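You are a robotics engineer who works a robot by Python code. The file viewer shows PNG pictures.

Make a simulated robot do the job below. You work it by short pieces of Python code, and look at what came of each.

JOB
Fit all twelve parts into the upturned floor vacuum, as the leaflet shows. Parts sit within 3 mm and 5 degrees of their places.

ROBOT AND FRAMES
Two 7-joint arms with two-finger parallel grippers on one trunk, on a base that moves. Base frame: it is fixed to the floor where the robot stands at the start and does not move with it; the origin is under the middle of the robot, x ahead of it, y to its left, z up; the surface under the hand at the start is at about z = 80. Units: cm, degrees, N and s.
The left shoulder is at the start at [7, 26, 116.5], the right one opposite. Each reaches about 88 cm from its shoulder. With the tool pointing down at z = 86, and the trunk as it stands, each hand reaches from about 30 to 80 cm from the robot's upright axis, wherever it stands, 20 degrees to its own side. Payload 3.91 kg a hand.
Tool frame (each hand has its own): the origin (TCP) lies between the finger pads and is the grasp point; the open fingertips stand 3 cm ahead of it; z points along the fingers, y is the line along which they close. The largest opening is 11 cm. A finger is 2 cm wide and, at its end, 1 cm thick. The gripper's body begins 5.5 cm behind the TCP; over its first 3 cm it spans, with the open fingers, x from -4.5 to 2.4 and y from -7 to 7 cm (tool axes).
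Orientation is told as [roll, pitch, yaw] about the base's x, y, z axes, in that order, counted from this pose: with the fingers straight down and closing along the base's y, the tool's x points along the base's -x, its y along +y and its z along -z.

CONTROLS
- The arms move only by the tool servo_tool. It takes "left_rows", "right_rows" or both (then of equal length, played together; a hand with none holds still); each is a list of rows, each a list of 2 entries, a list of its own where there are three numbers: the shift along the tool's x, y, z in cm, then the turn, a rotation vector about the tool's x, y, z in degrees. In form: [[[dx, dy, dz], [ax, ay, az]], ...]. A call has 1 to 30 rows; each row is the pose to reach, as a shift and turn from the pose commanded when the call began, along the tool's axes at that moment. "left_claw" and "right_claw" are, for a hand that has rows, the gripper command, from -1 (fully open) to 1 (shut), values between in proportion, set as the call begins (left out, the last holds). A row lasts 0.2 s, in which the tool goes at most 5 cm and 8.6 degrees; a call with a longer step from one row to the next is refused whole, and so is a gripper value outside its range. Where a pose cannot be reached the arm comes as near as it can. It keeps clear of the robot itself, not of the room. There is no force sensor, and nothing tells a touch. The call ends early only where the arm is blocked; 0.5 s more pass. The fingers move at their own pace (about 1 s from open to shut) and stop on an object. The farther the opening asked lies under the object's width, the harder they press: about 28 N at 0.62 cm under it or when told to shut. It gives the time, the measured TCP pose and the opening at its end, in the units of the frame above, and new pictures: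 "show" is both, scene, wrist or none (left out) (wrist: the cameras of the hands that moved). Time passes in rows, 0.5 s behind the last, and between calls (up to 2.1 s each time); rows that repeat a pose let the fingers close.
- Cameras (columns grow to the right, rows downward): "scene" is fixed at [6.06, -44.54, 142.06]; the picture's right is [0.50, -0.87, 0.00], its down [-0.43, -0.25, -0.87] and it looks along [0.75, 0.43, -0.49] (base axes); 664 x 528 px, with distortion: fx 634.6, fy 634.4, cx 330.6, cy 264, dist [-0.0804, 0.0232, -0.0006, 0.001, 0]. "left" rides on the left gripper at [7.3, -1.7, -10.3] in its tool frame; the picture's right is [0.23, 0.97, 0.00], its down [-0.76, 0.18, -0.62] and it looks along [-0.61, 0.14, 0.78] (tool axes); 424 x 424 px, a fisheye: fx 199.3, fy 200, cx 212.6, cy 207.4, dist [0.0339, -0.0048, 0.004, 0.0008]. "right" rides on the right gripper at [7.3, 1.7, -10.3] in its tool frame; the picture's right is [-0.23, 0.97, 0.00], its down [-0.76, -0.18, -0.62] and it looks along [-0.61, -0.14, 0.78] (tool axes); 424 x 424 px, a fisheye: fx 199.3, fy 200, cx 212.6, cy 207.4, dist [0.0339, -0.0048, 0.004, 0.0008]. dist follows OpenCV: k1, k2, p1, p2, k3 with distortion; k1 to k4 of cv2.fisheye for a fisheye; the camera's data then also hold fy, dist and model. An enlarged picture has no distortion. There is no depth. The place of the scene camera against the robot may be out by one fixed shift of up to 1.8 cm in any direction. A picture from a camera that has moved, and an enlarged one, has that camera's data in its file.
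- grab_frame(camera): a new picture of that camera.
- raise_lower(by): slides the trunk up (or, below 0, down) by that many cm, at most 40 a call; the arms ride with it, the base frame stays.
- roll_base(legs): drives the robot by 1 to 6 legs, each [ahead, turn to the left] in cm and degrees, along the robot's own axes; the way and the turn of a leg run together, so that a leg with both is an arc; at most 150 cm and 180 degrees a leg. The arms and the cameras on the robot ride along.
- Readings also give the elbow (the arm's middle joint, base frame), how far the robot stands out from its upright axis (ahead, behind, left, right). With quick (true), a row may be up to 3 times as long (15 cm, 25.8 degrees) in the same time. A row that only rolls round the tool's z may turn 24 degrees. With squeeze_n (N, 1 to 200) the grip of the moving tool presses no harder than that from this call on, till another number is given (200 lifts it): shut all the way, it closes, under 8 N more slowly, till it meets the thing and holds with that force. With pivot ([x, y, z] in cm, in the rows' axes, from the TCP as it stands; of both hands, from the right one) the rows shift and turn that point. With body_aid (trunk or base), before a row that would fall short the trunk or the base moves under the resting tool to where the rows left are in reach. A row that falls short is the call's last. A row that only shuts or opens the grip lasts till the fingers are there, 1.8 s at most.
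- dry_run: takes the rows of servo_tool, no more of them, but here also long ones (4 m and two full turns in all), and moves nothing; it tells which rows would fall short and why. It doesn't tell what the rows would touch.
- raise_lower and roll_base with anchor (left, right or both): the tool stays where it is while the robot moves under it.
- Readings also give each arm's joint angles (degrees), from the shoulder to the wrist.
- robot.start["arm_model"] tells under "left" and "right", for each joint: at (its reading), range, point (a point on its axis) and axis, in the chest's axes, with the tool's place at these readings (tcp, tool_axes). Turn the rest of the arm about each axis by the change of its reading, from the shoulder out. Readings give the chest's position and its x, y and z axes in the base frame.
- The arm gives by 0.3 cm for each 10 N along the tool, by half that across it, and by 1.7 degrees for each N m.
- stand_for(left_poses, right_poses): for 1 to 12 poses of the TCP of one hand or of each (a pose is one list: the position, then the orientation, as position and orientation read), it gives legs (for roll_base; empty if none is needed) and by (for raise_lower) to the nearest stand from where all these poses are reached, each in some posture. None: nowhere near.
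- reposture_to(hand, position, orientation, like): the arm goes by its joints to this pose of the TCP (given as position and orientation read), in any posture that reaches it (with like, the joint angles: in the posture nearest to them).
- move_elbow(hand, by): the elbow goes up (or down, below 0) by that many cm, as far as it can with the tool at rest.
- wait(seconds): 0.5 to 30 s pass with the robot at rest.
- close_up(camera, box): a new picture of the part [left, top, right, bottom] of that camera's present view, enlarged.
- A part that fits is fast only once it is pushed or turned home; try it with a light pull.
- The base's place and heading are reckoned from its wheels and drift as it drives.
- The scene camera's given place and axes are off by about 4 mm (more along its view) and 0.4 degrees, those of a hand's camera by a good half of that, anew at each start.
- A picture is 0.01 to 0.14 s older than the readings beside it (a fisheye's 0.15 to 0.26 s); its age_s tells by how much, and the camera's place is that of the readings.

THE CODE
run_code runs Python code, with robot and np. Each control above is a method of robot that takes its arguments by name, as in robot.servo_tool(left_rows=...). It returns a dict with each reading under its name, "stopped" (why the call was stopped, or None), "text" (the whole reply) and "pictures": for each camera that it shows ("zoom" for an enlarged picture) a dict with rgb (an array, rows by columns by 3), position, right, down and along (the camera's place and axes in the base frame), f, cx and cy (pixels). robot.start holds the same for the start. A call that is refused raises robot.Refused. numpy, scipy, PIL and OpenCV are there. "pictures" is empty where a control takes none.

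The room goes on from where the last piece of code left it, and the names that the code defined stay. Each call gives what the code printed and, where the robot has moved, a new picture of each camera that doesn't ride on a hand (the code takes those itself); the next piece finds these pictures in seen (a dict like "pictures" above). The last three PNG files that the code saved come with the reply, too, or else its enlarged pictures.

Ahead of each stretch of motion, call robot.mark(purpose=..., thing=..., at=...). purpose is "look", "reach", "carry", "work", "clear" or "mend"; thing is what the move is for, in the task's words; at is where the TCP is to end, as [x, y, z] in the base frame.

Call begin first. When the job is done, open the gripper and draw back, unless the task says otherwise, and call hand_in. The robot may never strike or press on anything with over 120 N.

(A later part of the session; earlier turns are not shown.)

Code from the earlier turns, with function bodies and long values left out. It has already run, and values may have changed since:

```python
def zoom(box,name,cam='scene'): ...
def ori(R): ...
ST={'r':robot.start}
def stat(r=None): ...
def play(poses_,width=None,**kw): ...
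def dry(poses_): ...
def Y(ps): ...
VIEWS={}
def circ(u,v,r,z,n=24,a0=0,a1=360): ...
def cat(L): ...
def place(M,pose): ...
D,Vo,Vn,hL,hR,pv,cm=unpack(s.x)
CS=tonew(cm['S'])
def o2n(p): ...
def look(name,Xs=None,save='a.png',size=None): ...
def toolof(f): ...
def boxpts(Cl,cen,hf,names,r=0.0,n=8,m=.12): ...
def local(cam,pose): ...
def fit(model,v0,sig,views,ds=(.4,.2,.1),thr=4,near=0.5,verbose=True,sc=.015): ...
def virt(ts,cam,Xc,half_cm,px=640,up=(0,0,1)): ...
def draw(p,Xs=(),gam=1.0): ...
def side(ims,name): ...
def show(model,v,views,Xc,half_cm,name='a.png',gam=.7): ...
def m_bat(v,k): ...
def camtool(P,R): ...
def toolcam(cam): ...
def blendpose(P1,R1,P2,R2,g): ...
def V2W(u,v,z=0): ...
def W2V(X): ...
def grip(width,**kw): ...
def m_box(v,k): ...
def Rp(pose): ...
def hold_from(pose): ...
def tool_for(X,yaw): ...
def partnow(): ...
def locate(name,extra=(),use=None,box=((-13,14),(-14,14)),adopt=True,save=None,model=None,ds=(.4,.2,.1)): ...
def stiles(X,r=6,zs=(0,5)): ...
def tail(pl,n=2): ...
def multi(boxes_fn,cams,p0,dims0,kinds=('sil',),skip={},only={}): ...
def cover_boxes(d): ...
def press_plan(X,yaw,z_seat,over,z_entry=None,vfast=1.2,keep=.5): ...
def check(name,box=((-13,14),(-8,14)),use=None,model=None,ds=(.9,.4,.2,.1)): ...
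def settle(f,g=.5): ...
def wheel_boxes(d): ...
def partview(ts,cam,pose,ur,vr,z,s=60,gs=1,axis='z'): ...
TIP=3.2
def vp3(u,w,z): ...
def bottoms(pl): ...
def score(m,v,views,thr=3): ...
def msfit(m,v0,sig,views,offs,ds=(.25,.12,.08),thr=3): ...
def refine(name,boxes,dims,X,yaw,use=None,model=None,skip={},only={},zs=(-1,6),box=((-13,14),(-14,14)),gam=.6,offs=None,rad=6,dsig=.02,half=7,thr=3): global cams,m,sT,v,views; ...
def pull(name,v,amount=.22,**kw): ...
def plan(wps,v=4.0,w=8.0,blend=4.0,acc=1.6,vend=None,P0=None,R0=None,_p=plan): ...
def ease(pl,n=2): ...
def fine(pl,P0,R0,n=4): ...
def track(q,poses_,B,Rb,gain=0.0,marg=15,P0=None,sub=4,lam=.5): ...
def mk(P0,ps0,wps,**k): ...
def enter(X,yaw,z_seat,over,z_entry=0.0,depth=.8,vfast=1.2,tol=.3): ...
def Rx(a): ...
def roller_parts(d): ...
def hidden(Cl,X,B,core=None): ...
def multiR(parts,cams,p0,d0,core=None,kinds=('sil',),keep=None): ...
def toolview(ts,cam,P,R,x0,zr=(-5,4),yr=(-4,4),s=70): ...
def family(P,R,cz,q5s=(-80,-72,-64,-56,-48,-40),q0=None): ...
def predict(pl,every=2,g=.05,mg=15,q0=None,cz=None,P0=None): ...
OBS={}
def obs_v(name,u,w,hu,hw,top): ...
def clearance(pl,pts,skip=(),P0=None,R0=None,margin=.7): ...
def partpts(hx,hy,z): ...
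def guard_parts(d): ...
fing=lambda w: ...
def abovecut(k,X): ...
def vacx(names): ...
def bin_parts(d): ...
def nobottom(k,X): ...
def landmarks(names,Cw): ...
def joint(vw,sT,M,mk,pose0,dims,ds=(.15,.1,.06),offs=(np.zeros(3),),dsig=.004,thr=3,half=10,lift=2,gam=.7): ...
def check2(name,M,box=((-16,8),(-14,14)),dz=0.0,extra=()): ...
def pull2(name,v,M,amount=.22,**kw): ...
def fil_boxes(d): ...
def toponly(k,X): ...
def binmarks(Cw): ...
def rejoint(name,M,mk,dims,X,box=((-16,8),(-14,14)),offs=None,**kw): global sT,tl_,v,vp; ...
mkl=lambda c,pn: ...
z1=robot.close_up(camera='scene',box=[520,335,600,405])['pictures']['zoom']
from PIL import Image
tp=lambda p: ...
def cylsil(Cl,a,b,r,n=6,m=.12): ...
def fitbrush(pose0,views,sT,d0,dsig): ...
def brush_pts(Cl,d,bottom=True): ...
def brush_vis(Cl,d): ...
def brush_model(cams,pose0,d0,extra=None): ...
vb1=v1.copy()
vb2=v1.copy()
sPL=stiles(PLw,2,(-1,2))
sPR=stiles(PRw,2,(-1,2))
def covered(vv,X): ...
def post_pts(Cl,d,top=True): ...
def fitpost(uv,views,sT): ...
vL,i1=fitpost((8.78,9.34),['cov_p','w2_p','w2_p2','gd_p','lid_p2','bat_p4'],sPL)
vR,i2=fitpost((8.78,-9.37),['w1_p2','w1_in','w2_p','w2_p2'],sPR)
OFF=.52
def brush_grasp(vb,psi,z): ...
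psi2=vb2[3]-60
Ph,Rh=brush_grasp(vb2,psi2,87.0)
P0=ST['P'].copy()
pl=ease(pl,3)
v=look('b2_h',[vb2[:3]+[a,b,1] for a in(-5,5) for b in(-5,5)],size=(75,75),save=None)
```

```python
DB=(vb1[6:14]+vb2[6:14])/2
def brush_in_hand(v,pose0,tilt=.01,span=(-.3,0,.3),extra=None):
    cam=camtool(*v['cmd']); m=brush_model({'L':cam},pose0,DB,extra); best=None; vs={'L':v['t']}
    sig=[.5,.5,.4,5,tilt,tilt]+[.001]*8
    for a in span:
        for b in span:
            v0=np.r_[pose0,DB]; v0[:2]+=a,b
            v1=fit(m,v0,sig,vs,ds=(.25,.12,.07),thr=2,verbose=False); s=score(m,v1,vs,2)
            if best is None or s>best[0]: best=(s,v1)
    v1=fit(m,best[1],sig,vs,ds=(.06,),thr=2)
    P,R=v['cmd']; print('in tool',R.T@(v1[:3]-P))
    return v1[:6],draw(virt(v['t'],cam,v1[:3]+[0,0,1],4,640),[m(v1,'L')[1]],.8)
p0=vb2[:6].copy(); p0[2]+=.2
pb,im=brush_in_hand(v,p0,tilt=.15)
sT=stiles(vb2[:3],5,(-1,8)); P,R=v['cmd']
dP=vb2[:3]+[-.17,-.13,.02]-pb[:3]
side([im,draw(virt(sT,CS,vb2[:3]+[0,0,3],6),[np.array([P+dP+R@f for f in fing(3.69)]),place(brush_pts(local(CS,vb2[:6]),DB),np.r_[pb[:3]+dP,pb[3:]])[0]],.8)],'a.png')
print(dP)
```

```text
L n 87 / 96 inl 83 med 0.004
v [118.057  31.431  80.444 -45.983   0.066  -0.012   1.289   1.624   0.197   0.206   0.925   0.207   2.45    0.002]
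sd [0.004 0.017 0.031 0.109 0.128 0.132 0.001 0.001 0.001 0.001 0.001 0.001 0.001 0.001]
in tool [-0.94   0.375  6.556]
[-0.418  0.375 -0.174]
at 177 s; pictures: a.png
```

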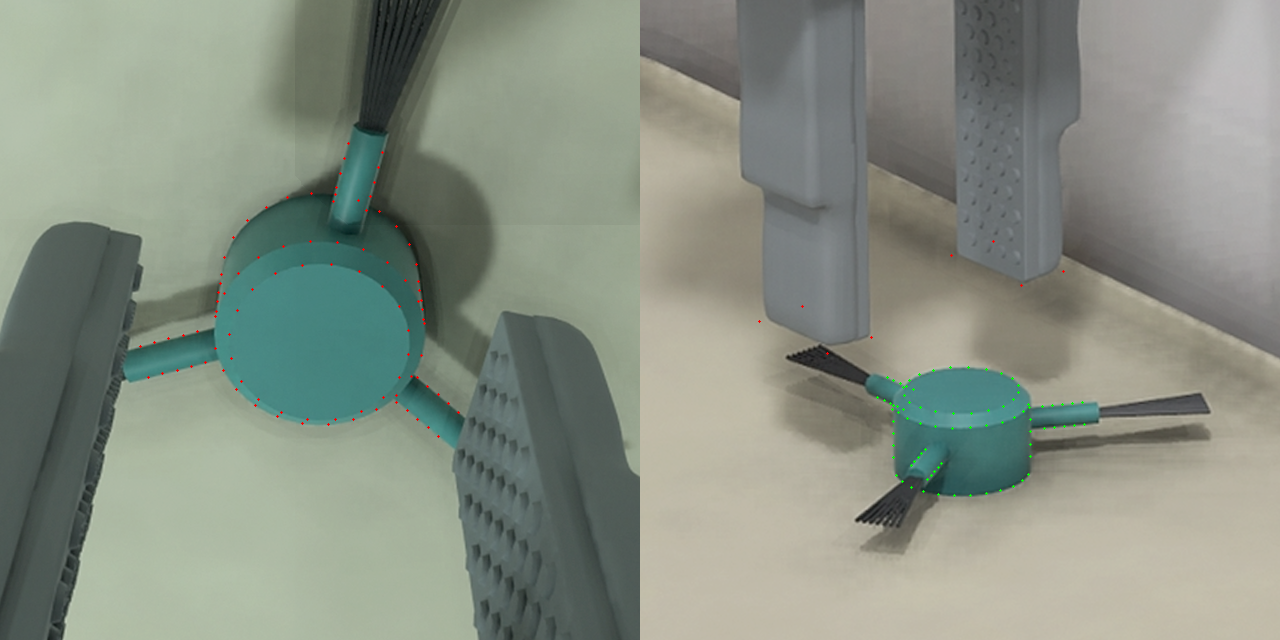

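```python
Pg,Rg=brush_grasp(pb,pb[3]-60,pb[2]+3.5)
print(Pg,Pg-ST['P'])
robot.mark(purpose='reach',thing='side brush',at=[float(x) for x in Pg])
pl=plan([(Pg+[0,0,1.7],Rg,.9),(Pg,None,.8)],blend=.6)
play(tail(pl)); stat()
v=look('b2_g',[pb[:3]+[a,b,1] for a in(-4,4) for b in(-4,4)],size=(75,75),save=None)
pb_,im=brush_in_hand(v,pb,tilt=.15,span=(-.15,.15))
sT=stiles(vb2[:3],5,(-1,6))
side([im,draw(virt(sT,CS,vb2[:3]+[0,0,1.5],5),[],.8)],'a.png')
```

```text
[118.2    31.931  83.944] [ 0.252 -0.506 -3.056]
t 178.3 pos [118.13, 32.25, 83.69] ori [-0.2, -0.1, -105.5] w 3.69 stopped None
   q [71.0, 73.1, -119.1, 40.9, -51.0, 29.6, 37.6] elbow [96.56, 38.72, 120.71] chest [32.05, 39.21, 126.66] base [32.06, 38.99, -73.1]
   meas-cmd [-0.07   0.319 -0.254] [-0.042  0.22   0.483]
L n 90 / 96 inl 88 med 0.004
v [118.014  31.447  80.427 -46.303   0.078  -0.112   1.289   1.624   0.197   0.206   0.925   0.207   2.45    0.002]
sd [0.004 0.016 0.025 0.123 0.127 0.131 0.001 0.001 0.001 0.001 0.001 0.001 0.001 0.001]
in tool [-0.516 -0.045  3.516]
at 178 s; pictures: scene, a.png
```

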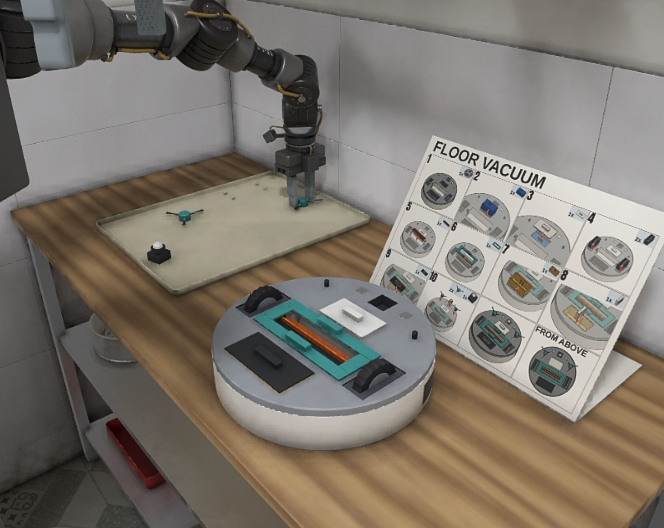

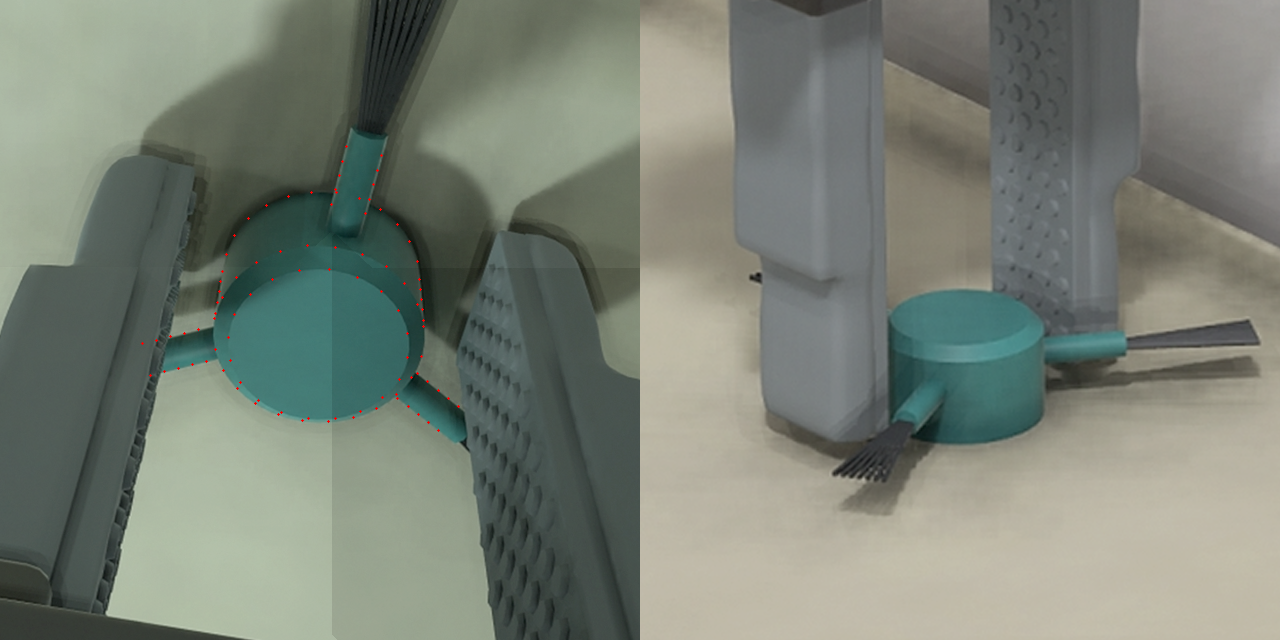

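```python
grip(0); stat()
v=look('b2_c',[pb[:3]+[a,b,1] for a in(-4,4) for b in(-4,4)],size=(75,75),save=None)
pb_,im=brush_in_hand(v,pb_,tilt=1,span=(-.1,.1))
sT=stiles(vb2[:3],5,(-1,6))
side([im,draw(virt(sT,CS,vb2[:3]+[0,0,1.5],5),[],.8)],'a.png')
hold_from(pb_)
# plan the carry
PSB=Vn[3]+180-240   # brush yaw in the world once fitted (mod 120)
XR=V2W(8.81,-9.38,1.55)
Pt,Rt=tool_for(XR,PSB); print(Pt,ori(Rt))
P0=ST['P'].copy()
pl=plan([(P0+[0,0,3],None,1.5),(np.array([100,17,93.]),None),(np.array([82,-5,94.]),Rt),(np.r_[Pt[:2],93.8],None,2.5),(Pt,None,1.0)],blend=3)
predict(pl,3); clearance(pl,partpts(4.5,4.5,.7),skip=('br2',)); clearance(pl,partpts(1.3,1.3,0),skip=('br2',)); dry(pl+[(Pt-[0,0,2.2],Rt)])
```

```text
t 179.1 pos [118.24, 32.3, 83.81] ori [-0.2, -0.1, -105.4] w 2.47 stopped None
   q [71.1, 73.1, -119.1, 40.9, -51.1, 29.6, 37.5] elbow [96.56, 38.72, 120.71] chest [32.07, 39.21, 126.66] base [32.06, 38.99, -73.1]
   meas-cmd [ 0.04   0.369 -0.134] [-0.042  0.22   0.583]
L n 77 / 96 inl 77 med 0.008
v [118.065  31.325  80.318 -46.191   0.204  -1.068   1.289   1.624   0.197   0.206   0.925   0.207   2.45    0.002]
sd [0.007 0.023 0.031 0.186 0.293 0.309 0.001 0.001 0.001 0.001 0.001 0.001 0.001 0.001]
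in tool [-0.619  0.037  3.626]
[ 75.822 -14.883  92.271] [  -1.025    0.361 -136.818]
0 [118.  32.  85.] [  74.   74. -119.   42.  -53.   28.   36.] elb ex 79.3 z 121.6 clr 17.5 e 0.00
3 [113.  28.  89.] [  86.   81. -114.   65.  -64.   11.   44.] elb ex 78.4 z 124.8 clr 15.0 e 0.02
6 [104.  20.  92.] [  91.   80. -110.   86.  -71.    1.   64.] elb ex 78.8 z 125.8 clr 13.9 e 0.01
9 [96. 12. 93.] [  93.   69. -109.   95.  -74.   -0.   76.] elb ex 80.6 z 126.5 clr 12.5 e 0.01
12 [89.  3. 94.] [  93.   54. -109.   92.  -74.    2.   76.] elb ex 81.0 z 127.0 clr 11.8 e 0.01
15 [82. -5. 94.] [  94.   38. -111.   82.  -73.    6.   71.] elb ex 78.6 z 127.5 clr 12.6 e 0.01
18 [ 78. -12.  94.] [  93.   25. -113.   67.  -72.   12.   69.] elb ex 74.8 z 127.3 clr 15.4 e 0.01
21 [ 76. -15.  92.] [  91.   18. -115.   56.  -70.   15.   67.] elb ex 71.9 z 126.0 clr 18.5 e 0.00
21 [ 76. -15.  92.] [  91.   18. -115.   56.  -70.   15.   67.] elb ex 71.9 z 126.0 clr 18.5 e 0.00
clear {'vac': 2.0, 'covh': 2.7, 'postL': 2.4, 'postR': 1.0}
clear {'vac': 1.2, 'postR': 0.3}
23 rows: every row is in reach
at 179 s; pictures: scene, a.png
```

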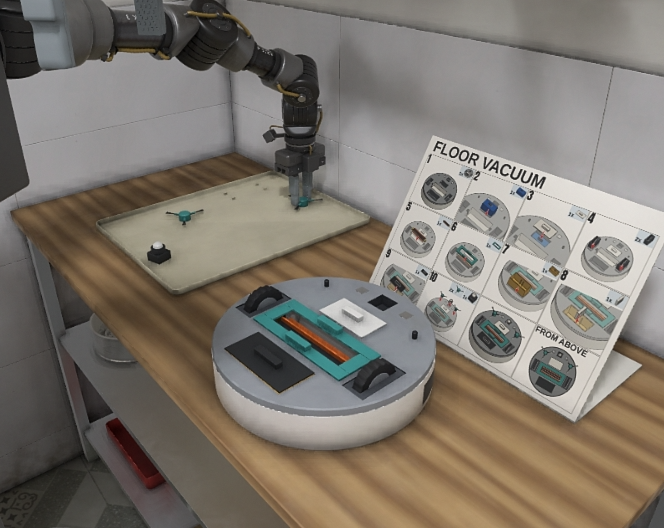

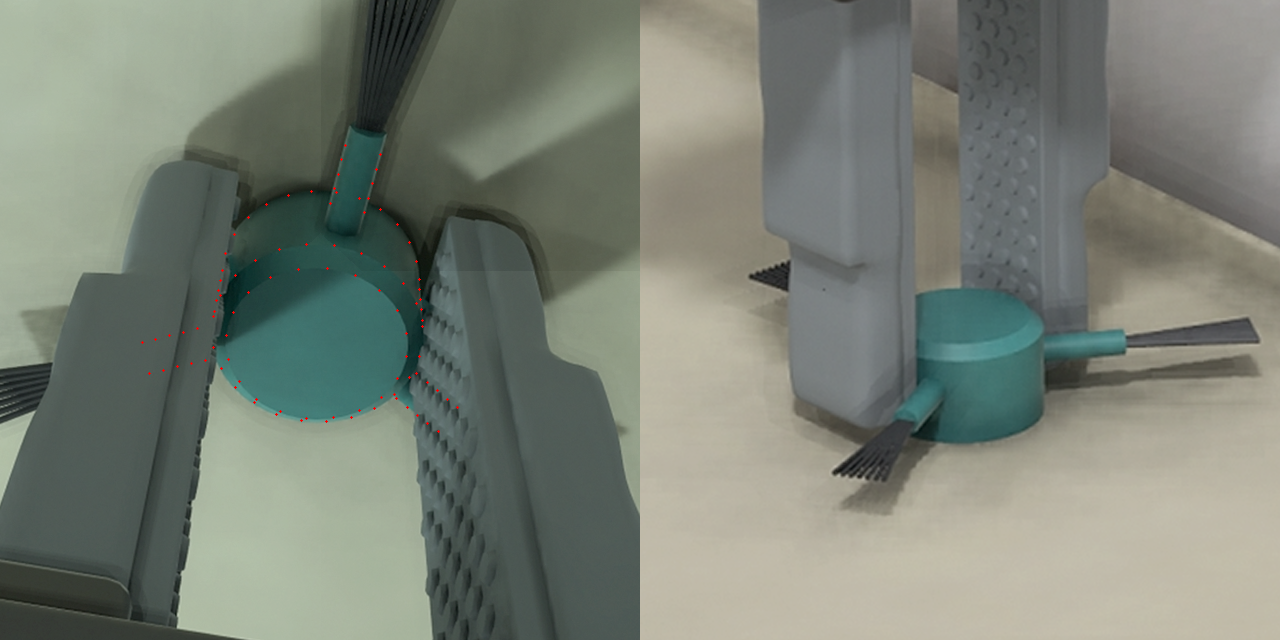

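```python
def finger_free(P,R,C,X,w,mg=.1):
    """which points X are not hidden by the fingers or the gripper's rail from a camera at C"""
    Xl=(X-P)@R; Cl=(C-P)@R; d=Cl-Xl; d/=np.linalg.norm(d,axis=1)[:,None]
    s=np.linspace(0,14,281)[None,:,None]; Q=Xl[:,None]+s*d[:,None]; ay=np.abs(Q[...,1]); z=Q[...,2]
    th=np.where(z>.3,1.1,1.55)
    f=(np.abs(Q[...,0])<1+mg)&(ay>w/2-mg*.6)&(ay<w/2+th+mg)&(z<TIP+mg)&(z>-5.6)
    b=(np.abs(Q[...,0])<2.3)&(ay<5.8)&(z<-5.3)&(z>-9)
    return ~(f|b).any(1)
P,R=v['cmd']; C=camtool(P,R)[0]
p0=pb_.copy(); p0[4:]=0
pb_,im=brush_in_hand(v,p0,tilt=.15,span=(-.1,.1),extra=lambda k,X:finger_free(P,R,C,X,2.55))
pb_[4:]=0; hold_from(pb_)
XR=V2W(8.81,-9.38,1.65)
Pt,Rt=tool_for(XR,PSB); print(Pt,ori(Rt))
P0=ST['P'].copy()
pl=ease(plan([(P0+[0,0,3],None,1.5),(np.array([100,17,93.]),None),(np.array([82,-5,94.2]),Rt),(np.r_[Pt[:2],94.0],None,2.5),(Pt,None,1.0)],blend=3),3)
dry(pl+[(Pt-[0,0,2.3],Rt)])
robot.mark(purpose='carry',thing='side brush',at=[float(x) for x in Pt])
play(pl); stat()
v=look('b2_p',[V2W(u,w) for u in np.linspace(-6,15,4) for w in np.linspace(-15,12,4)],size=(75,75),save=None)
sT=stiles(XR,5,(-2,4))
side([draw(virt(v['t'],v['cam'],XR,14,800),[],.8),draw(virt(sT,CS,XR,5,800),[],.8)],'a.png')
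```

```text
L n 52 / 59 inl 51 med 0.004
v [118.043  31.376  80.374 -46.135   0.043  -0.088   1.289   1.624   0.197   0.206   0.925   0.208   2.45    0.002]
sd [0.005 0.02  0.03  0.234 0.137 0.14  0.001 0.001 0.001 0.001 0.001 0.001 0.001 0.001]
in tool [-0.577  0.002  3.57 ]
[ 75.788 -14.875  92.311] [   0.       0.    -136.868]
26 rows: every row is in reach
t 184.3 pos [75.97, -14.78, 92.24] ori [-0.1, 0.3, -136.5] w 2.47 stopped None
   q [90.1, 19.5, -112.0, 57.8, -71.2, 11.6, 66.9] elbow [78.83, 7.62, 125.73] chest [32.04, 39.19, 126.69] base [32.06, 38.99, -73.1]
   meas-cmd [ 0.182  0.095 -0.071] [ 0.279 -0.15   0.369]
at 184 s; pictures: scene, a.png
```

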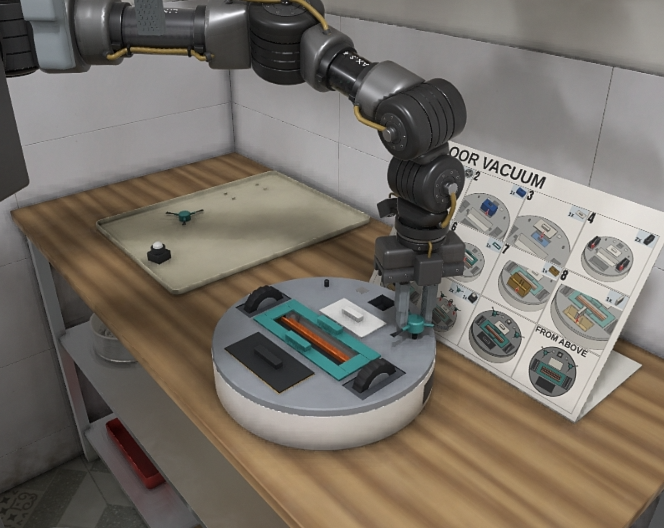

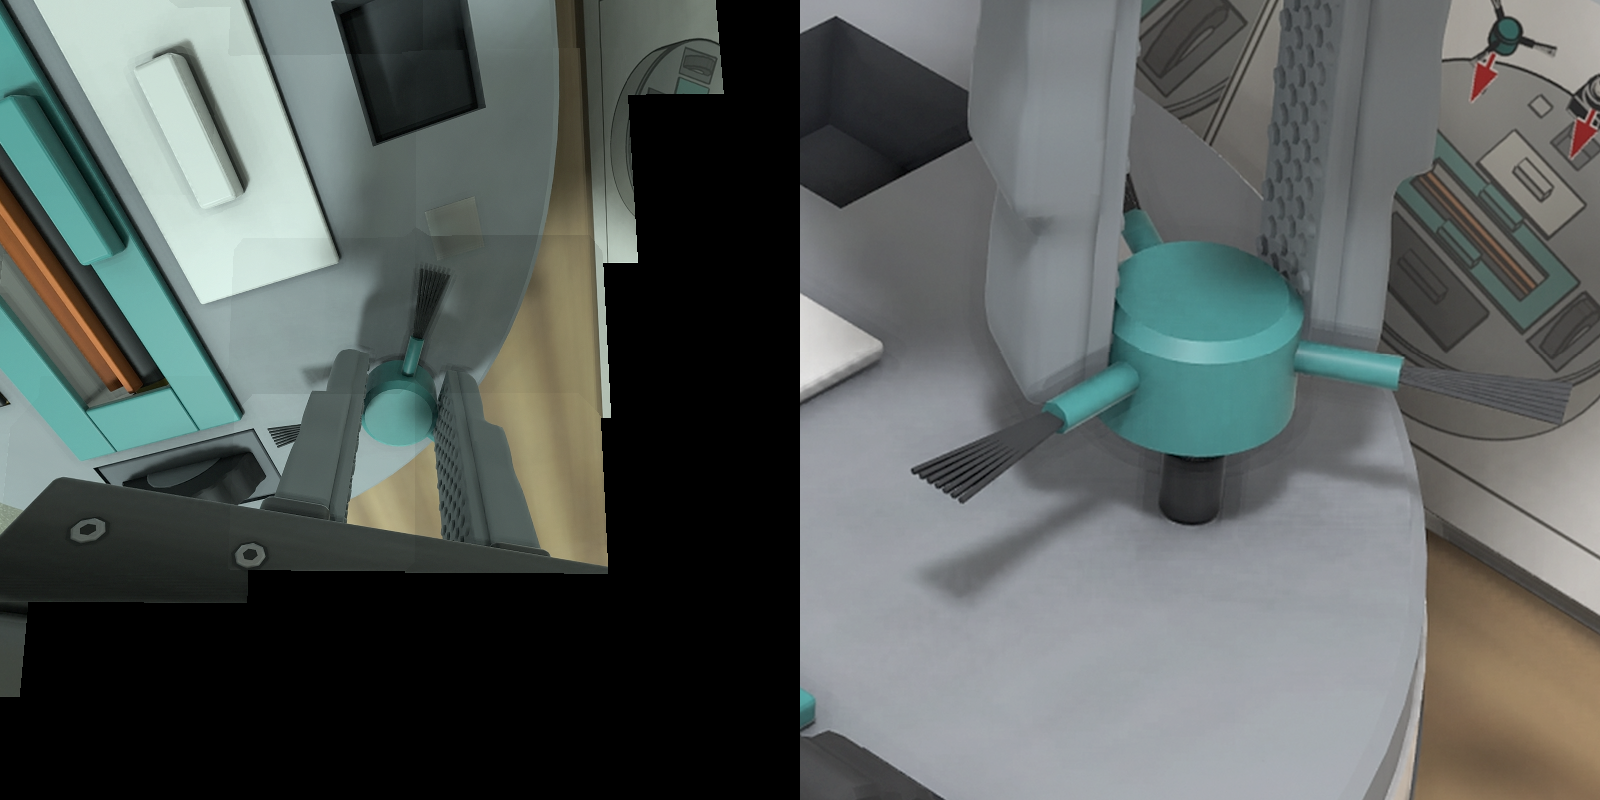

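```python
def marks_for(names,w=2.55):
    P,R=ST['P'],ST['R']; C=camtool(P,R)[0]; M=landmarks(names,C); Xw=place(M,Vn)[0]
    k=finger_free(P,R,C,Xw,w,.25); return M[0][k],M[1][k]
def mkb(c,pn):
    P,R=ST['P'],ST['R']
    return brush_model(c,pn,DB,lambda k,X:finger_free(P,R,c[k][0],X,2.55))
MB=marks_for(['guard','wr','cas','cov','pads']); pn=partnow()
vp,tl_=joint(v,sT,MB,lambda c:mkb(c,pn),pn,DB,offs=[np.array([a,b,0]) for a in(-.15,0,.15) for b in(-.15,0,.15)],dsig=.001,thr=2,half=12,lift=1)
print('yaw err',(vp[3]-PSB+60)%120-60)
# check the post against the same scene picture
def post_check(uv,sT):
    p0=np.r_[V2W(*uv,0),0]; Cl=local(CS,p0); az=np.degrees(np.arctan2(Cl[1],Cl[0]))
    M=cat(circ(0,0,.383,0.04,10,az-70,az+70)+cylsil(Cl,(0,0,.1),(0,0,.6),.393,5))
    m=lambda v,k:(CS,)+place(M,np.r_[V2W(v[0],v[1],-.033),0])
    return fit(m,uv,[.2,.2],{'S':sT},ds=(.1,.05),thr=2)
post_check((8.81,-9.38),sT); post_check((8.81,-9.38),sPR)
```

```text
M n 298 / 342 inl 272 med 0.009
L n 59 / 65 inl 59 med 0.007
S n 60 / 64 inl 57 med 0.013
v [ 75.52  -15.12   88.626 -76.504  -0.127  -0.206   1.289   1.624   0.197   0.206   0.924   0.207   2.45    0.002   0.079  -0.324  -0.113   0.377   0.032
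   0.543]
sd [0.007 0.007 0.005 0.152 0.195 0.201 0.001 0.001 0.001 0.001 0.001 0.001 0.001 0.001 0.011 0.012 0.008 0.027 0.033 0.031]
vision-cmd [ 0.199  0.174 -0.061] [-0.111  0.511  0.407]
in vac [ 8.911 -9.191  1.535] yaw-vac 30.51653797801721 tilt [-0.127 -0.206] in tool [-0.598 -0.001  3.629] was [-0.577  0.002  3.57 ]
yaw err 0.5165379780171975
S n 20 / 20 inl 20 med 0.008
v [ 8.789 -9.391]
sd [0.009 0.008]
S n 20 / 20 inl 20 med 0.001
v [ 8.791 -9.406]
sd [0.008 0.007]
at 184 s; pictures: a.png
```

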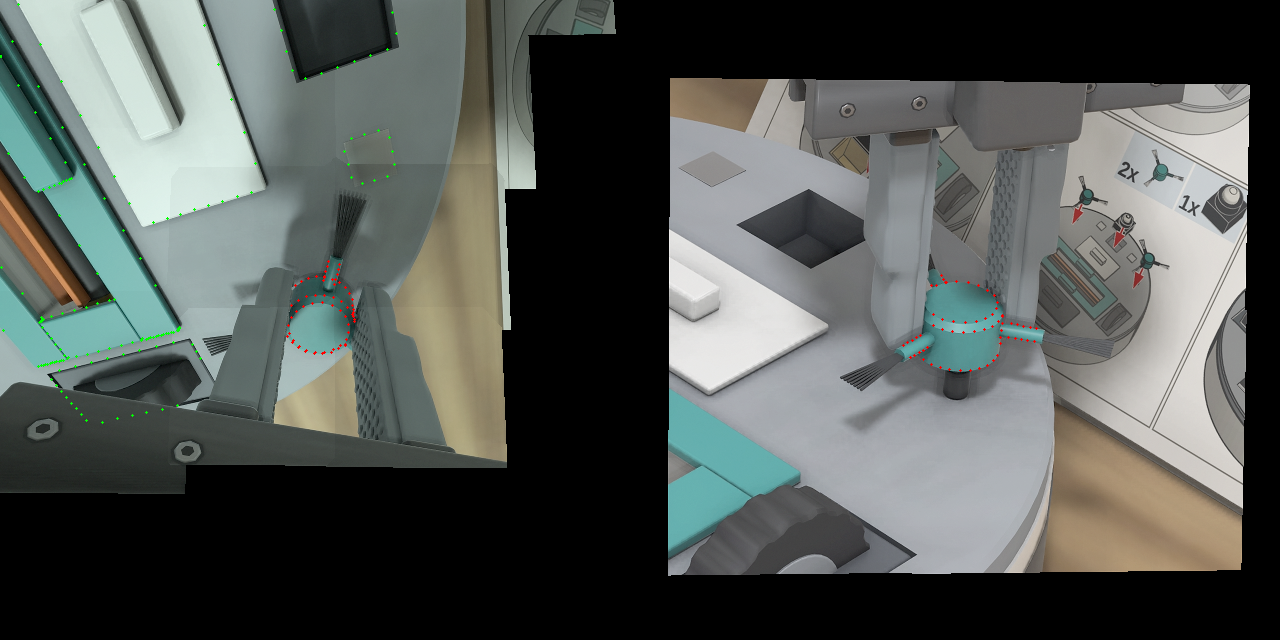

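```python
ST['P'],ST['R']=tl_; vq=vp.copy(); vq[4:]=0; hold_from(vq)
XR=V2W(8.80,-9.385,0)
robot.mark(purpose='work',thing='side brush',at=[float(x) for x in tool_for(XR,PSB)[0]])
R=tool_for(XR,PSB)[1]; at=lambda z: np.r_[XR[:2],Vn[2]+z]-R@ST['hp']
play(tail(plan([(at(1.35),R,.25),(at(.55),None,.4)],blend=.05),1)); stat()
rejoint('b2_p2',MB,mkb,DB,XR,box=((-6,15),(-15,4)),offs=[np.array([0,0,z]) for z in (0,.3,.6)],dsig=.001,thr=2,half=8,lift=1)
```

```text
t 185.4 pos [75.68, -14.91, 91.35] ori [-0.2, 0.1, -137.1] w 2.47 stopped None
   q [89.2, 18.7, -112.4, 56.4, -70.5, 11.7, 66.0] elbow [78.57, 7.68, 124.98] chest [32.05, 39.19, 126.69] base [32.06, 38.99, -73.1]
   meas-cmd [-0.148 -0.052  0.085] [ 0.322 -0.448 -0.123]
M n 259 / 342 inl 252 med 0.010
L n 61 / 65 inl 61 med 0.013
S n 63 / 66 inl 61 med 0.004
v [ 75.346 -15.293  87.78  -77.245   0.102  -0.187   1.29    1.625   0.197   0.206   0.924   0.208   2.45    0.002  -0.09    0.192  -0.181  -0.278  -0.296
  -0.124]
sd [0.007 0.006 0.005 0.152 0.182 0.179 0.001 0.001 0.001 0.001 0.001 0.001 0.001 0.001 0.012 0.011 0.008 0.035 0.036 0.03 ]
vision-cmd [-0.01   0.023  0.223] [ 0.059 -0.412  0.086]
in vac [ 8.795 -9.408  0.689] yaw-vac 29.77525137663956 tilt [ 0.102 -0.187] in tool [-0.651  0.014  3.71 ] was [-0.598 -0.001  3.629]
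at 185 s; pictures: scene, a.png
```

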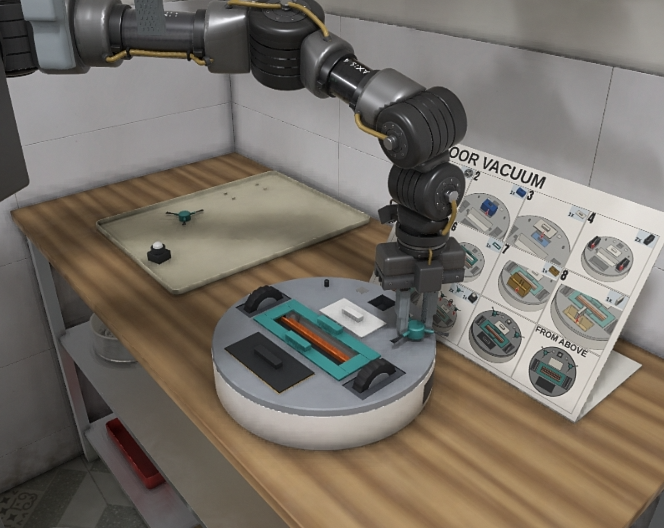

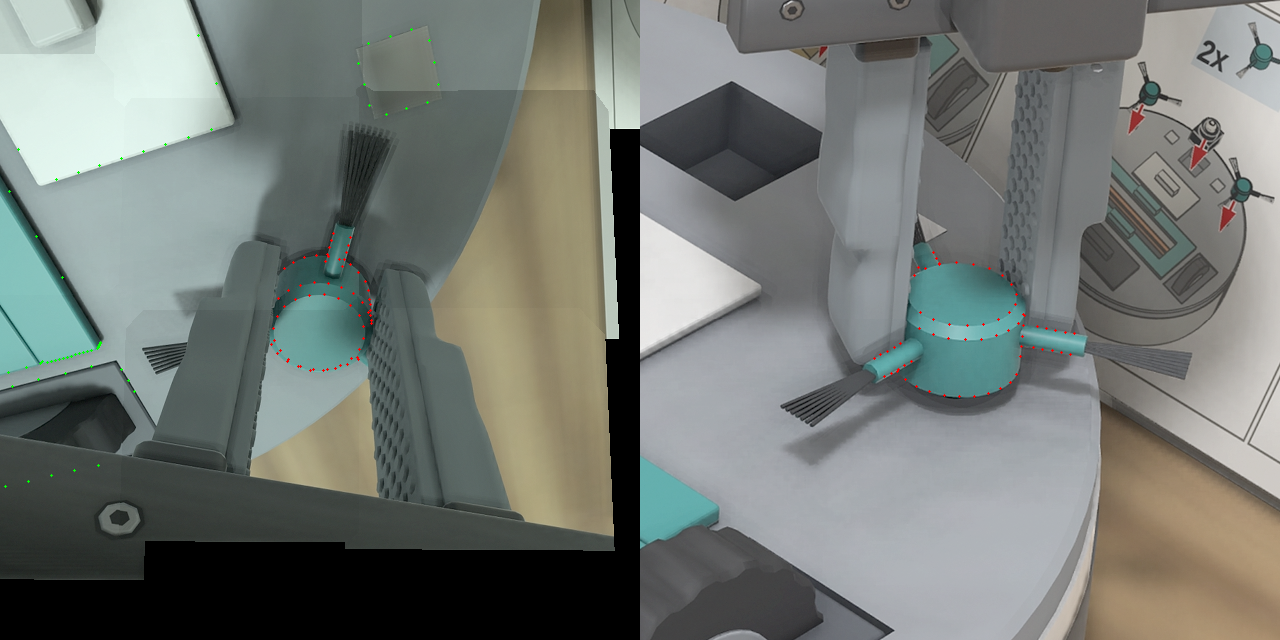

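```python
play(tail(plan([(at(-.68),None,.4)],blend=.05))); stat()
rejoint('b2_in',MB,mkb,DB,XR,box=((-6,15),(-15,4)),offs=[np.array([0,0,z]) for z in (.4,.6,.8)],dsig=.001,thr=2,half=8,lift=1)
```

```text
t 186.7 pos [75.82, -14.88, 90.61] ori [-0.2, -0.1, -136.9] w 2.47 stopped None
   q [89.8, 18.3, -115.5, 56.6, -68.2, 13.8, 67.2] elbow [78.45, 7.49, 124.66] chest [32.08, 39.22, 126.14] base [32.06, 38.99, -73.1]
   meas-cmd [-0.008 -0.022  0.575] [ 0.186 -0.302  0.077]
M n 240 / 342 inl 237 med 0.008
L n 58 / 65 inl 55 med 0.006
S n 62 / 67 inl 59 med 0.004
v [ 75.34  -15.277  87.06  -77.239  -0.205  -0.342   1.29    1.624   0.196   0.206   0.924   0.208   2.45    0.002  -0.119   0.423  -0.492  -0.084  -0.319
  -0.079]
sd [0.006 0.006 0.005 0.143 0.177 0.179 0.001 0.001 0.001 0.001 0.001 0.001 0.001 0.001 0.011 0.011 0.008 0.034 0.036 0.028]
vision-cmd [-0.038  0.017  0.637] [-0.096 -0.295  0.137]
in vac [ 8.784 -9.395 -0.031] yaw-vac 29.781659608199007 tilt [-0.205 -0.342] in tool [-0.607  0.01   3.615] was [-0.598 -0.001  3.629]
at 187 s; pictures: scene, a.png
```

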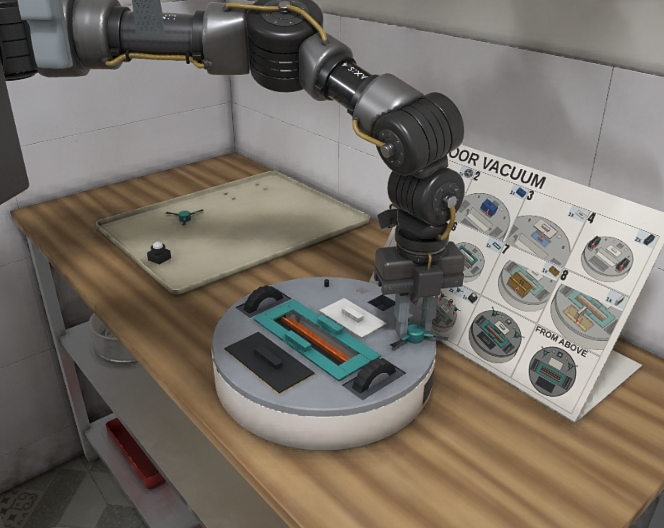

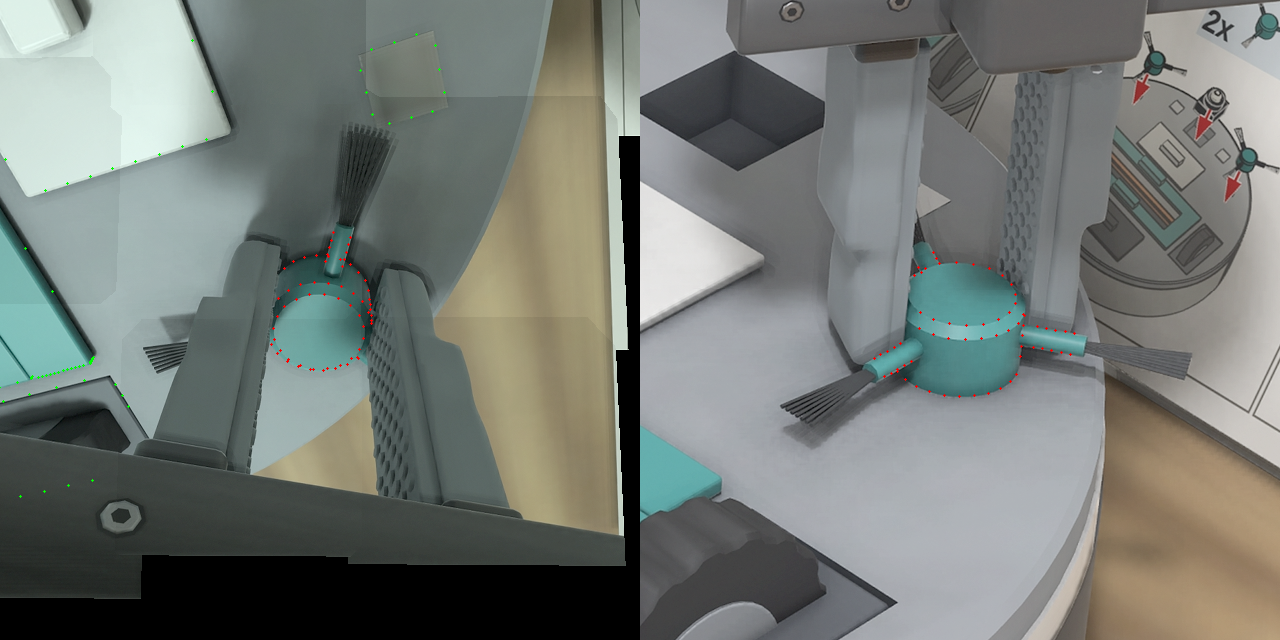

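```python
give=tl_[0][2]-ST['P'][2]
play(tail(plan([(ST['P']+[0,0,give+.22],None)],v=.6))); stat()
rejoint('b2_pull',MB,mkb,DB,XR,box=((-6,15),(-15,4)),offs=[np.array([0,0,z]) for z in (-.2,0)],dsig=.001,thr=2,half=8,lift=1)
# next reach, tested only
psi1=vb1[3]-60
Ph,Rh=brush_grasp(vb1,psi1,87.0); P0=ST['P'].copy()
pl=plan([(P0+[0,0,2.8],None,1.5),(np.array([84,0,93.3]),None),(np.array([89,17,92.5]),None),(np.array([92,32,91]),None),(Ph+[0,0,1.5],Rh),(Ph,None,1.2)])
predict(pl,3); clearance(pl,fing(3.7)); dry(pl+[brush_grasp(vb1,psi1,83.75)])
```

```text
t 187.6 pos [75.85, -14.89, 90.65] ori [-0.3, 0.0, -136.9] w 2.47 stopped None
   q [90.0, 18.5, -115.3, 57.2, -68.5, 13.5, 67.4] elbow [78.56, 7.19, 124.78] chest [32.19, 39.02, 126.02] base [32.06, 38.99, -73.1]
   meas-cmd [ 0.022 -0.032 -0.242] [ 0.328 -0.306  0.077]
M n 240 / 342 inl 235 med 0.009
L n 59 / 65 inl 56 med 0.006
S n 64 / 66 inl 62 med 0.007
v [ 75.375 -15.287  87.096 -77.384  -0.253  -0.302   1.29    1.625   0.197   0.206   0.924   0.208   2.45    0.002  -0.055  -0.074   0.143  -0.177  -0.256
  -0.045]
sd [0.006 0.006 0.005 0.142 0.18  0.179 0.001 0.001 0.001 0.001 0.001 0.001 0.001 0.001 0.011 0.011 0.008 0.034 0.036 0.029]
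vision-cmd [ 0.001 -0.001 -0.182] [ 0.02  -0.288  0.124]
in vac [ 8.821 -9.394  0.005] yaw-vac 29.636574364851384 tilt [-0.253 -0.302] in tool [-0.61   0.008  3.616] was [-0.598 -0.001  3.629]
0 [ 76. -15.  92.] [  91.   19. -114.   59.  -69.   14.   68.] elb ex 72.7 z 125.6 clr 18.1 e 0.00
3 [80. -8. 94.] [  94.   33. -113.   79.  -70.    8.   73.] elb ex 77.6 z 127.4 clr 13.4 e 0.01
6 [85.  2. 93.] [  96.   51. -114.   99.  -70.    2.   74.] elb ex 80.9 z 127.7 clr 11.2 e 0.01
9 [88. 13. 93.] [  99.   68. -117.  114.  -71.   -4.   70.] elb ex 80.9 z 127.1 clr 11.7 e 0.02
12 [90. 24. 92.] [ 100.   87. -119.  122.  -73.   -9.   60.] elb ex 77.0 z 125.4 clr 15.3 e 0.02
15 [93. 35. 91.] [  99.  106. -117.  123.  -76.  -12.   52.] elb ex 69.5 z 123.4 clr 21.9 e 0.01
18 [95. 42. 90.] [  96.  116. -115.  118.  -74.  -11.   59.] elb ex 63.9 z 123.2 clr 26.5 e 0.01
21 [97. 49. 89.] [  94.  124. -115.  110.  -71.   -9.   66.] elb ex 59.4 z 123.3 clr 30.4 e 0.01
23 [98. 50. 87.] [  96.  124. -118.  107.  -68.  -10.   66.] elb ex 59.1 z 122.7 clr 30.9 e 0.00
clear {'vac': 0.5, 'postL': 1.8, 'br1': 1.9}
25 rows: every row is in reach
at 188 s; pictures: scene, a.png
```

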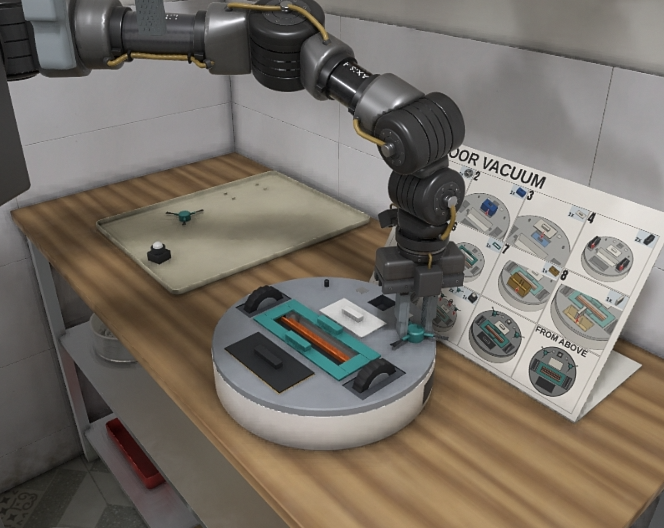

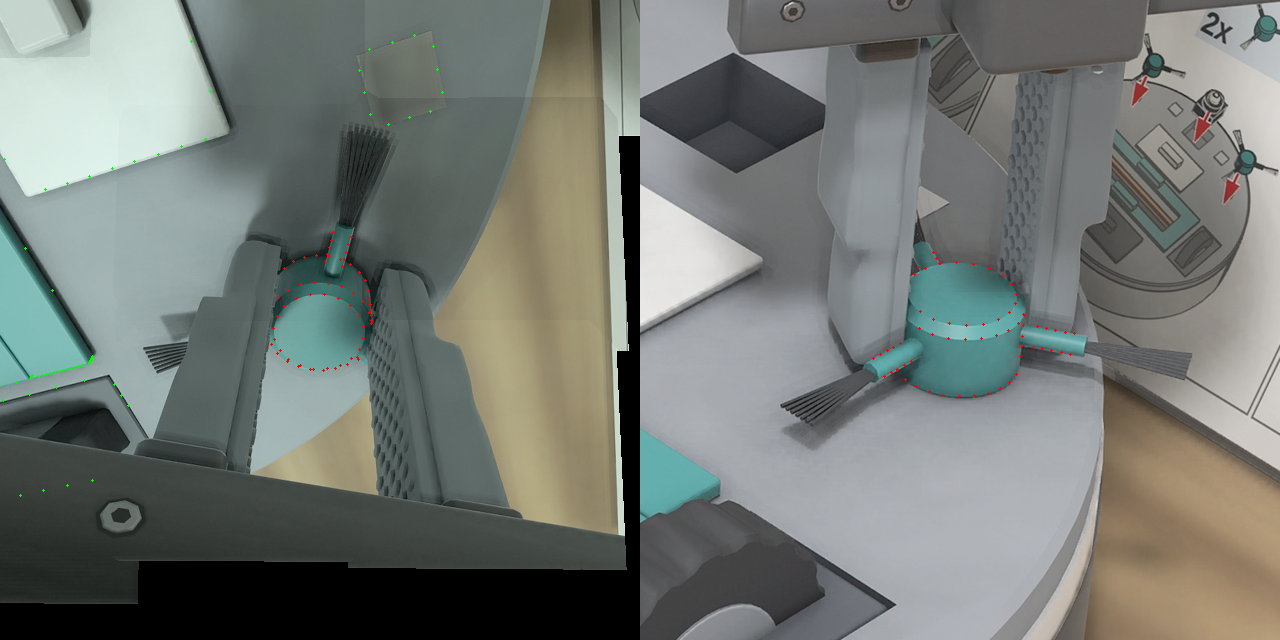

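```python
OBS.pop('br2'); OBS['hubR']=('cyl',XR[:2],0,1.3,0,Vn[2]+1.65); OBS['armR']=('cyl',XR[:2],0,4.9,0,Vn[2]+1.2)
P0=ST['P'].copy()
robot.mark(purpose='clear',thing='side brush',at=[float(x) for x in P0+[0,0,3]])
grip(3.7)
pl=plan([(P0+[0,0,1.7],None,1.2),(P0+[0,0,3.0],None,1.6),(np.array([84,0,93.6]),Y(-137)),(np.array([89,17,92.5]),Y(-125)),(np.array([92,32,91]),Y(-105)),(Ph+[0,0,1.5],Rh),(Ph,None,1.2)])
pl=ease(pl,3); clearance(pl[2:],fing(3.7),P0=pl[1][0],R0=pl[1][1]); print([p[0].round(1) for p in pl[:5]]); dry(pl+[brush_grasp(vb1,psi1,83.75)])
robot.mark(purpose='reach',thing='side brush',at=[float(x) for x in brush_grasp(vb1,psi1,83.75)[0]])
play(pl); stat()
v=look('b1_h',[vb1[:3]+[a,b,1] for a in(-5,5) for b in(-5,5)],size=(75,75),save=None)
P,R=v['cmd']; C=camtool(P,R)[0]
p0=vb1[:6].copy()
pb,im=brush_in_hand(v,p0,tilt=.15,span=(-.4,0,.4),extra=lambda k,X:finger_free(P,R,C,X,3.7))
sT=stiles(vb1[:3],5,(-1,8))
side([im,draw(virt(sT,CS,vb1[:3]+[0,0,3],6),[],.8)],'a.png')
```

```text
clear {'vac': 2.7, 'postL': 2.0, 'br1': 1.9, 'hubR': 1.4, 'armR': 1.8}
[array([ 75.8, -14.9,  91.8]), array([ 75.8, -14.9,  93.1]), array([ 76.7, -13.3,  93.9]), array([ 78.4, -10.2,  93.8]), array([80.3, -6.7, 93.7])]
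26 rows: every row is in reach
t 193.6 pos [97.87, 50.15, 87.18] ori [0.3, -0.1, -78.6] w 3.64 stopped None
   q [87.0, 121.6, -118.4, 107.1, -59.7, -7.4, 67.8] elbow [86.2, 66.38, 125.93] chest [32.08, 39.1, 126.4] base [32.06, 38.99, -73.1]
   meas-cmd [ 0.093 -0.079  0.18 ] [-0.038 -0.314 -0.221]
L n 81 / 93 inl 76 med 0.004
v [ 97.978  49.746  80.026 -18.58    0.001   0.134   1.289   1.624   0.197   0.206   0.924   0.207   2.45    0.002]
sd [0.007 0.015 0.032 0.114 0.135 0.134 0.001 0.001 0.001 0.001 0.001 0.001 0.001 0.001]
in tool [-0.514  0.099  6.974]
at 194 s; pictures: scene, a.png
```

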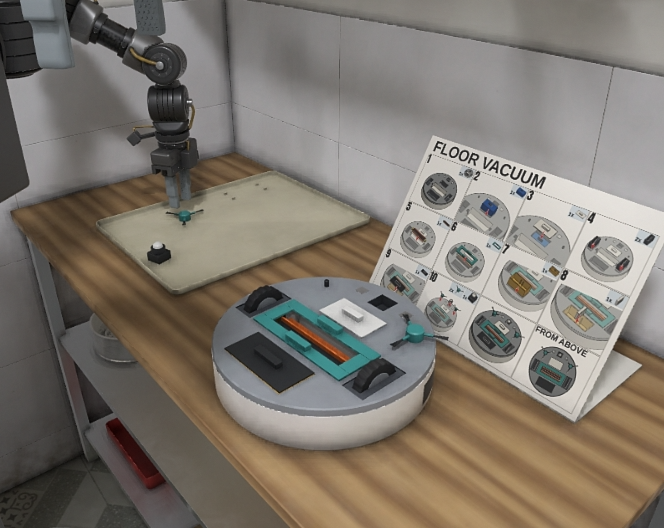

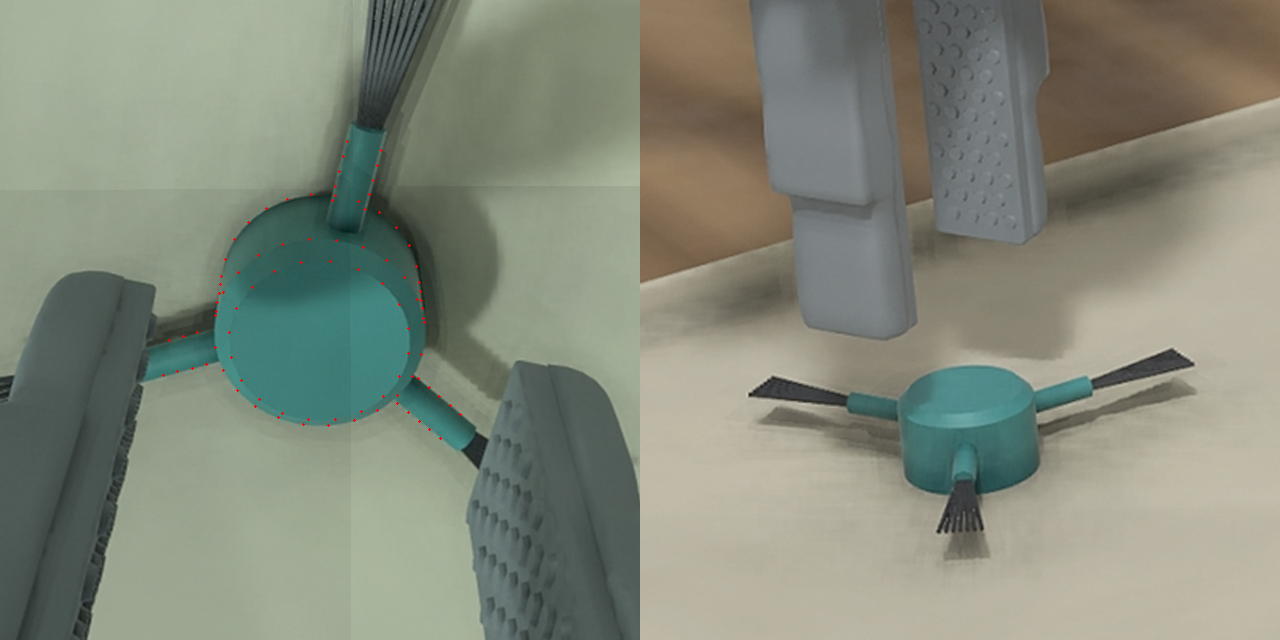

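```python
OFF=.5
Pg,Rg=brush_grasp(pb,pb[3]-60,pb[2]+3.5)
robot.mark(purpose='reach',thing='side brush',at=[float(x) for x in Pg])
play(tail(plan([(Pg+[0,0,1.7],Rg,.9),(Pg,None,.8)],blend=.6))); stat()
v=look('b1_g',[pb[:3]+[a,b,1] for a in(-4,4) for b in(-4,4)],size=(75,75),save=None)
P,R=v['cmd']; C=camtool(P,R)[0]
pb_,im0=brush_in_hand(v,pb,tilt=.15,span=(-.15,.15),extra=lambda k,X:finger_free(P,R,C,X,3.7))
it=R.T@(pb_[:3]-P)
if abs(it[0]+.5)<.15 and abs(it[1])<.2 and abs(it[2]-3.5)<.2:
    grip(0); stat()
    v=look('b1_c',[pb[:3]+[a,b,1] for a in(-4,4) for b in(-4,4)],size=(75,75),save=None)
    pb_,im=brush_in_hand(v,pb_,tilt=.15,span=(-.1,.1),extra=lambda k,X:finger_free(P,R,C,X,2.55))
    pb_[4:]=0; hold_from(pb_)
    XLp=V2W(8.80,9.37,1.65)
    Pt,Rt=tool_for(XLp,PSB); print(Pt,ori(Rt)); P0=ST['P'].copy()
    pl=ease(plan([(P0+[0,0,3],None,1.5),(np.array([92,33,90.5]),Y(-100)),(np.array([88,19,92.8]),Y(-122)),(np.r_[Pt[:2]+[.5,1.5],93.8],Rt,3),(Pt,None,1.0)],blend=3),3)
    predict(pl,3); clearance(pl,partpts(4.5,4.5,.7),skip=('br1',)); clearance(pl,partpts(1.3,1.3,0),skip=('br1',)); dry(pl+[(Pt-[0,0,2.3],Rt)])
else: im=im0
sT=stiles(vb1[:3],5,(-1,6))
side([im,draw(virt(sT,CS,vb1[:3]+[0,0,1.5],5),[],.8)],'a.png')
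```

```text
t 195.1 pos [98.01, 50.01, 83.75] ori [0.3, -0.1, -78.6] w 3.64 stopped None
   q [91.9, 119.5, -128.1, 103.1, -54.3, -8.9, 65.8] elbow [87.03, 65.49, 124.04] chest [32.04, 39.13, 126.63] base [32.06, 38.99, -73.1]
   meas-cmd [ 0.131 -0.226  0.224] [-0.039 -0.314 -0.02 ]
L n 81 / 91 inl 77 med 0.003
v [ 98.026  49.791  80.035 -18.478  -0.048   0.167   1.289   1.624   0.197   0.206   0.925   0.207   2.45    0.002]
sd [0.008 0.016 0.026 0.128 0.129 0.134 0.001 0.001 0.001 0.001 0.001 0.001 0.001 0.001]
in tool [-0.465  0.056  3.491]
t 195.9 pos [98.02, 50.02, 83.73] ori [0.3, -0.1, -78.6] w 2.52 stopped None
   q [91.9, 119.4, -128.1, 103.1, -54.3, -8.9, 65.8] elbow [87.03, 65.49, 124.04] chest [32.03, 39.14, 126.63] base [32.06, 38.99, -73.1]
   meas-cmd [ 0.141 -0.216  0.204] [-0.039 -0.314 -0.02 ]
L n 49 / 58 inl 47 med 0.004
v [ 97.987  49.668  80.064 -17.514  -0.106   0.221   1.289   1.624   0.197   0.206   0.925   0.208   2.45    0.002]
sd [0.01  0.02  0.031 0.243 0.138 0.141 0.001 0.001 0.001 0.001 0.001 0.001 0.001 0.001]
in tool [-0.578 -0.006  3.462]
[81.281  3.043 92.203] [   0.       0.    -138.086]
0 [98. 50. 85.] [  91.  120. -126.  104.  -56.   -8.   66.] elb ex 61.3 z 124.6 clr 28.0 e 0.00
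3 [96. 43. 88.] [  89.  115. -117.  115.  -63.  -11.   74.] elb ex 64.5 z 125.5 clr 24.8 e 0.01
6 [92. 32. 91.] [  90.   99. -113.  124.  -70.  -13.   84.] elb ex 72.2 z 125.4 clr 18.6 e 0.01
9 [89. 21. 92.] [  93.   80. -111.  122.  -74.   -9.   85.] elb ex 78.6 z 126.0 clr 13.9 e 0.01
12 [85. 12. 93.] [  94.   65. -111.  116.  -74.   -6.   84.] elb ex 81.0 z 126.8 clr 12.0 e 0.01
15 [82.  4. 94.] [  94.   52. -111.  107.  -72.   -2.   79.] elb ex 80.9 z 127.5 clr 11.4 e 0.01
18 [81.  3. 92.] [  93.   49. -112.  104.  -70.   -3.   78.] elb ex 80.6 z 126.9 clr 12.0 e 0.00
20 [81.  3. 92.] [  93.   49. -112.  103.  -70.   -2.   79.] elb ex 80.6 z 127.0 clr 12.0 e 0.00
clear {'vac': 2.1, 'postL': 1.2}
clear {'vac': 1.4, 'postL': 0.5}
22 rows: every row is in reach
at 196 s; pictures: scene, a.png
```

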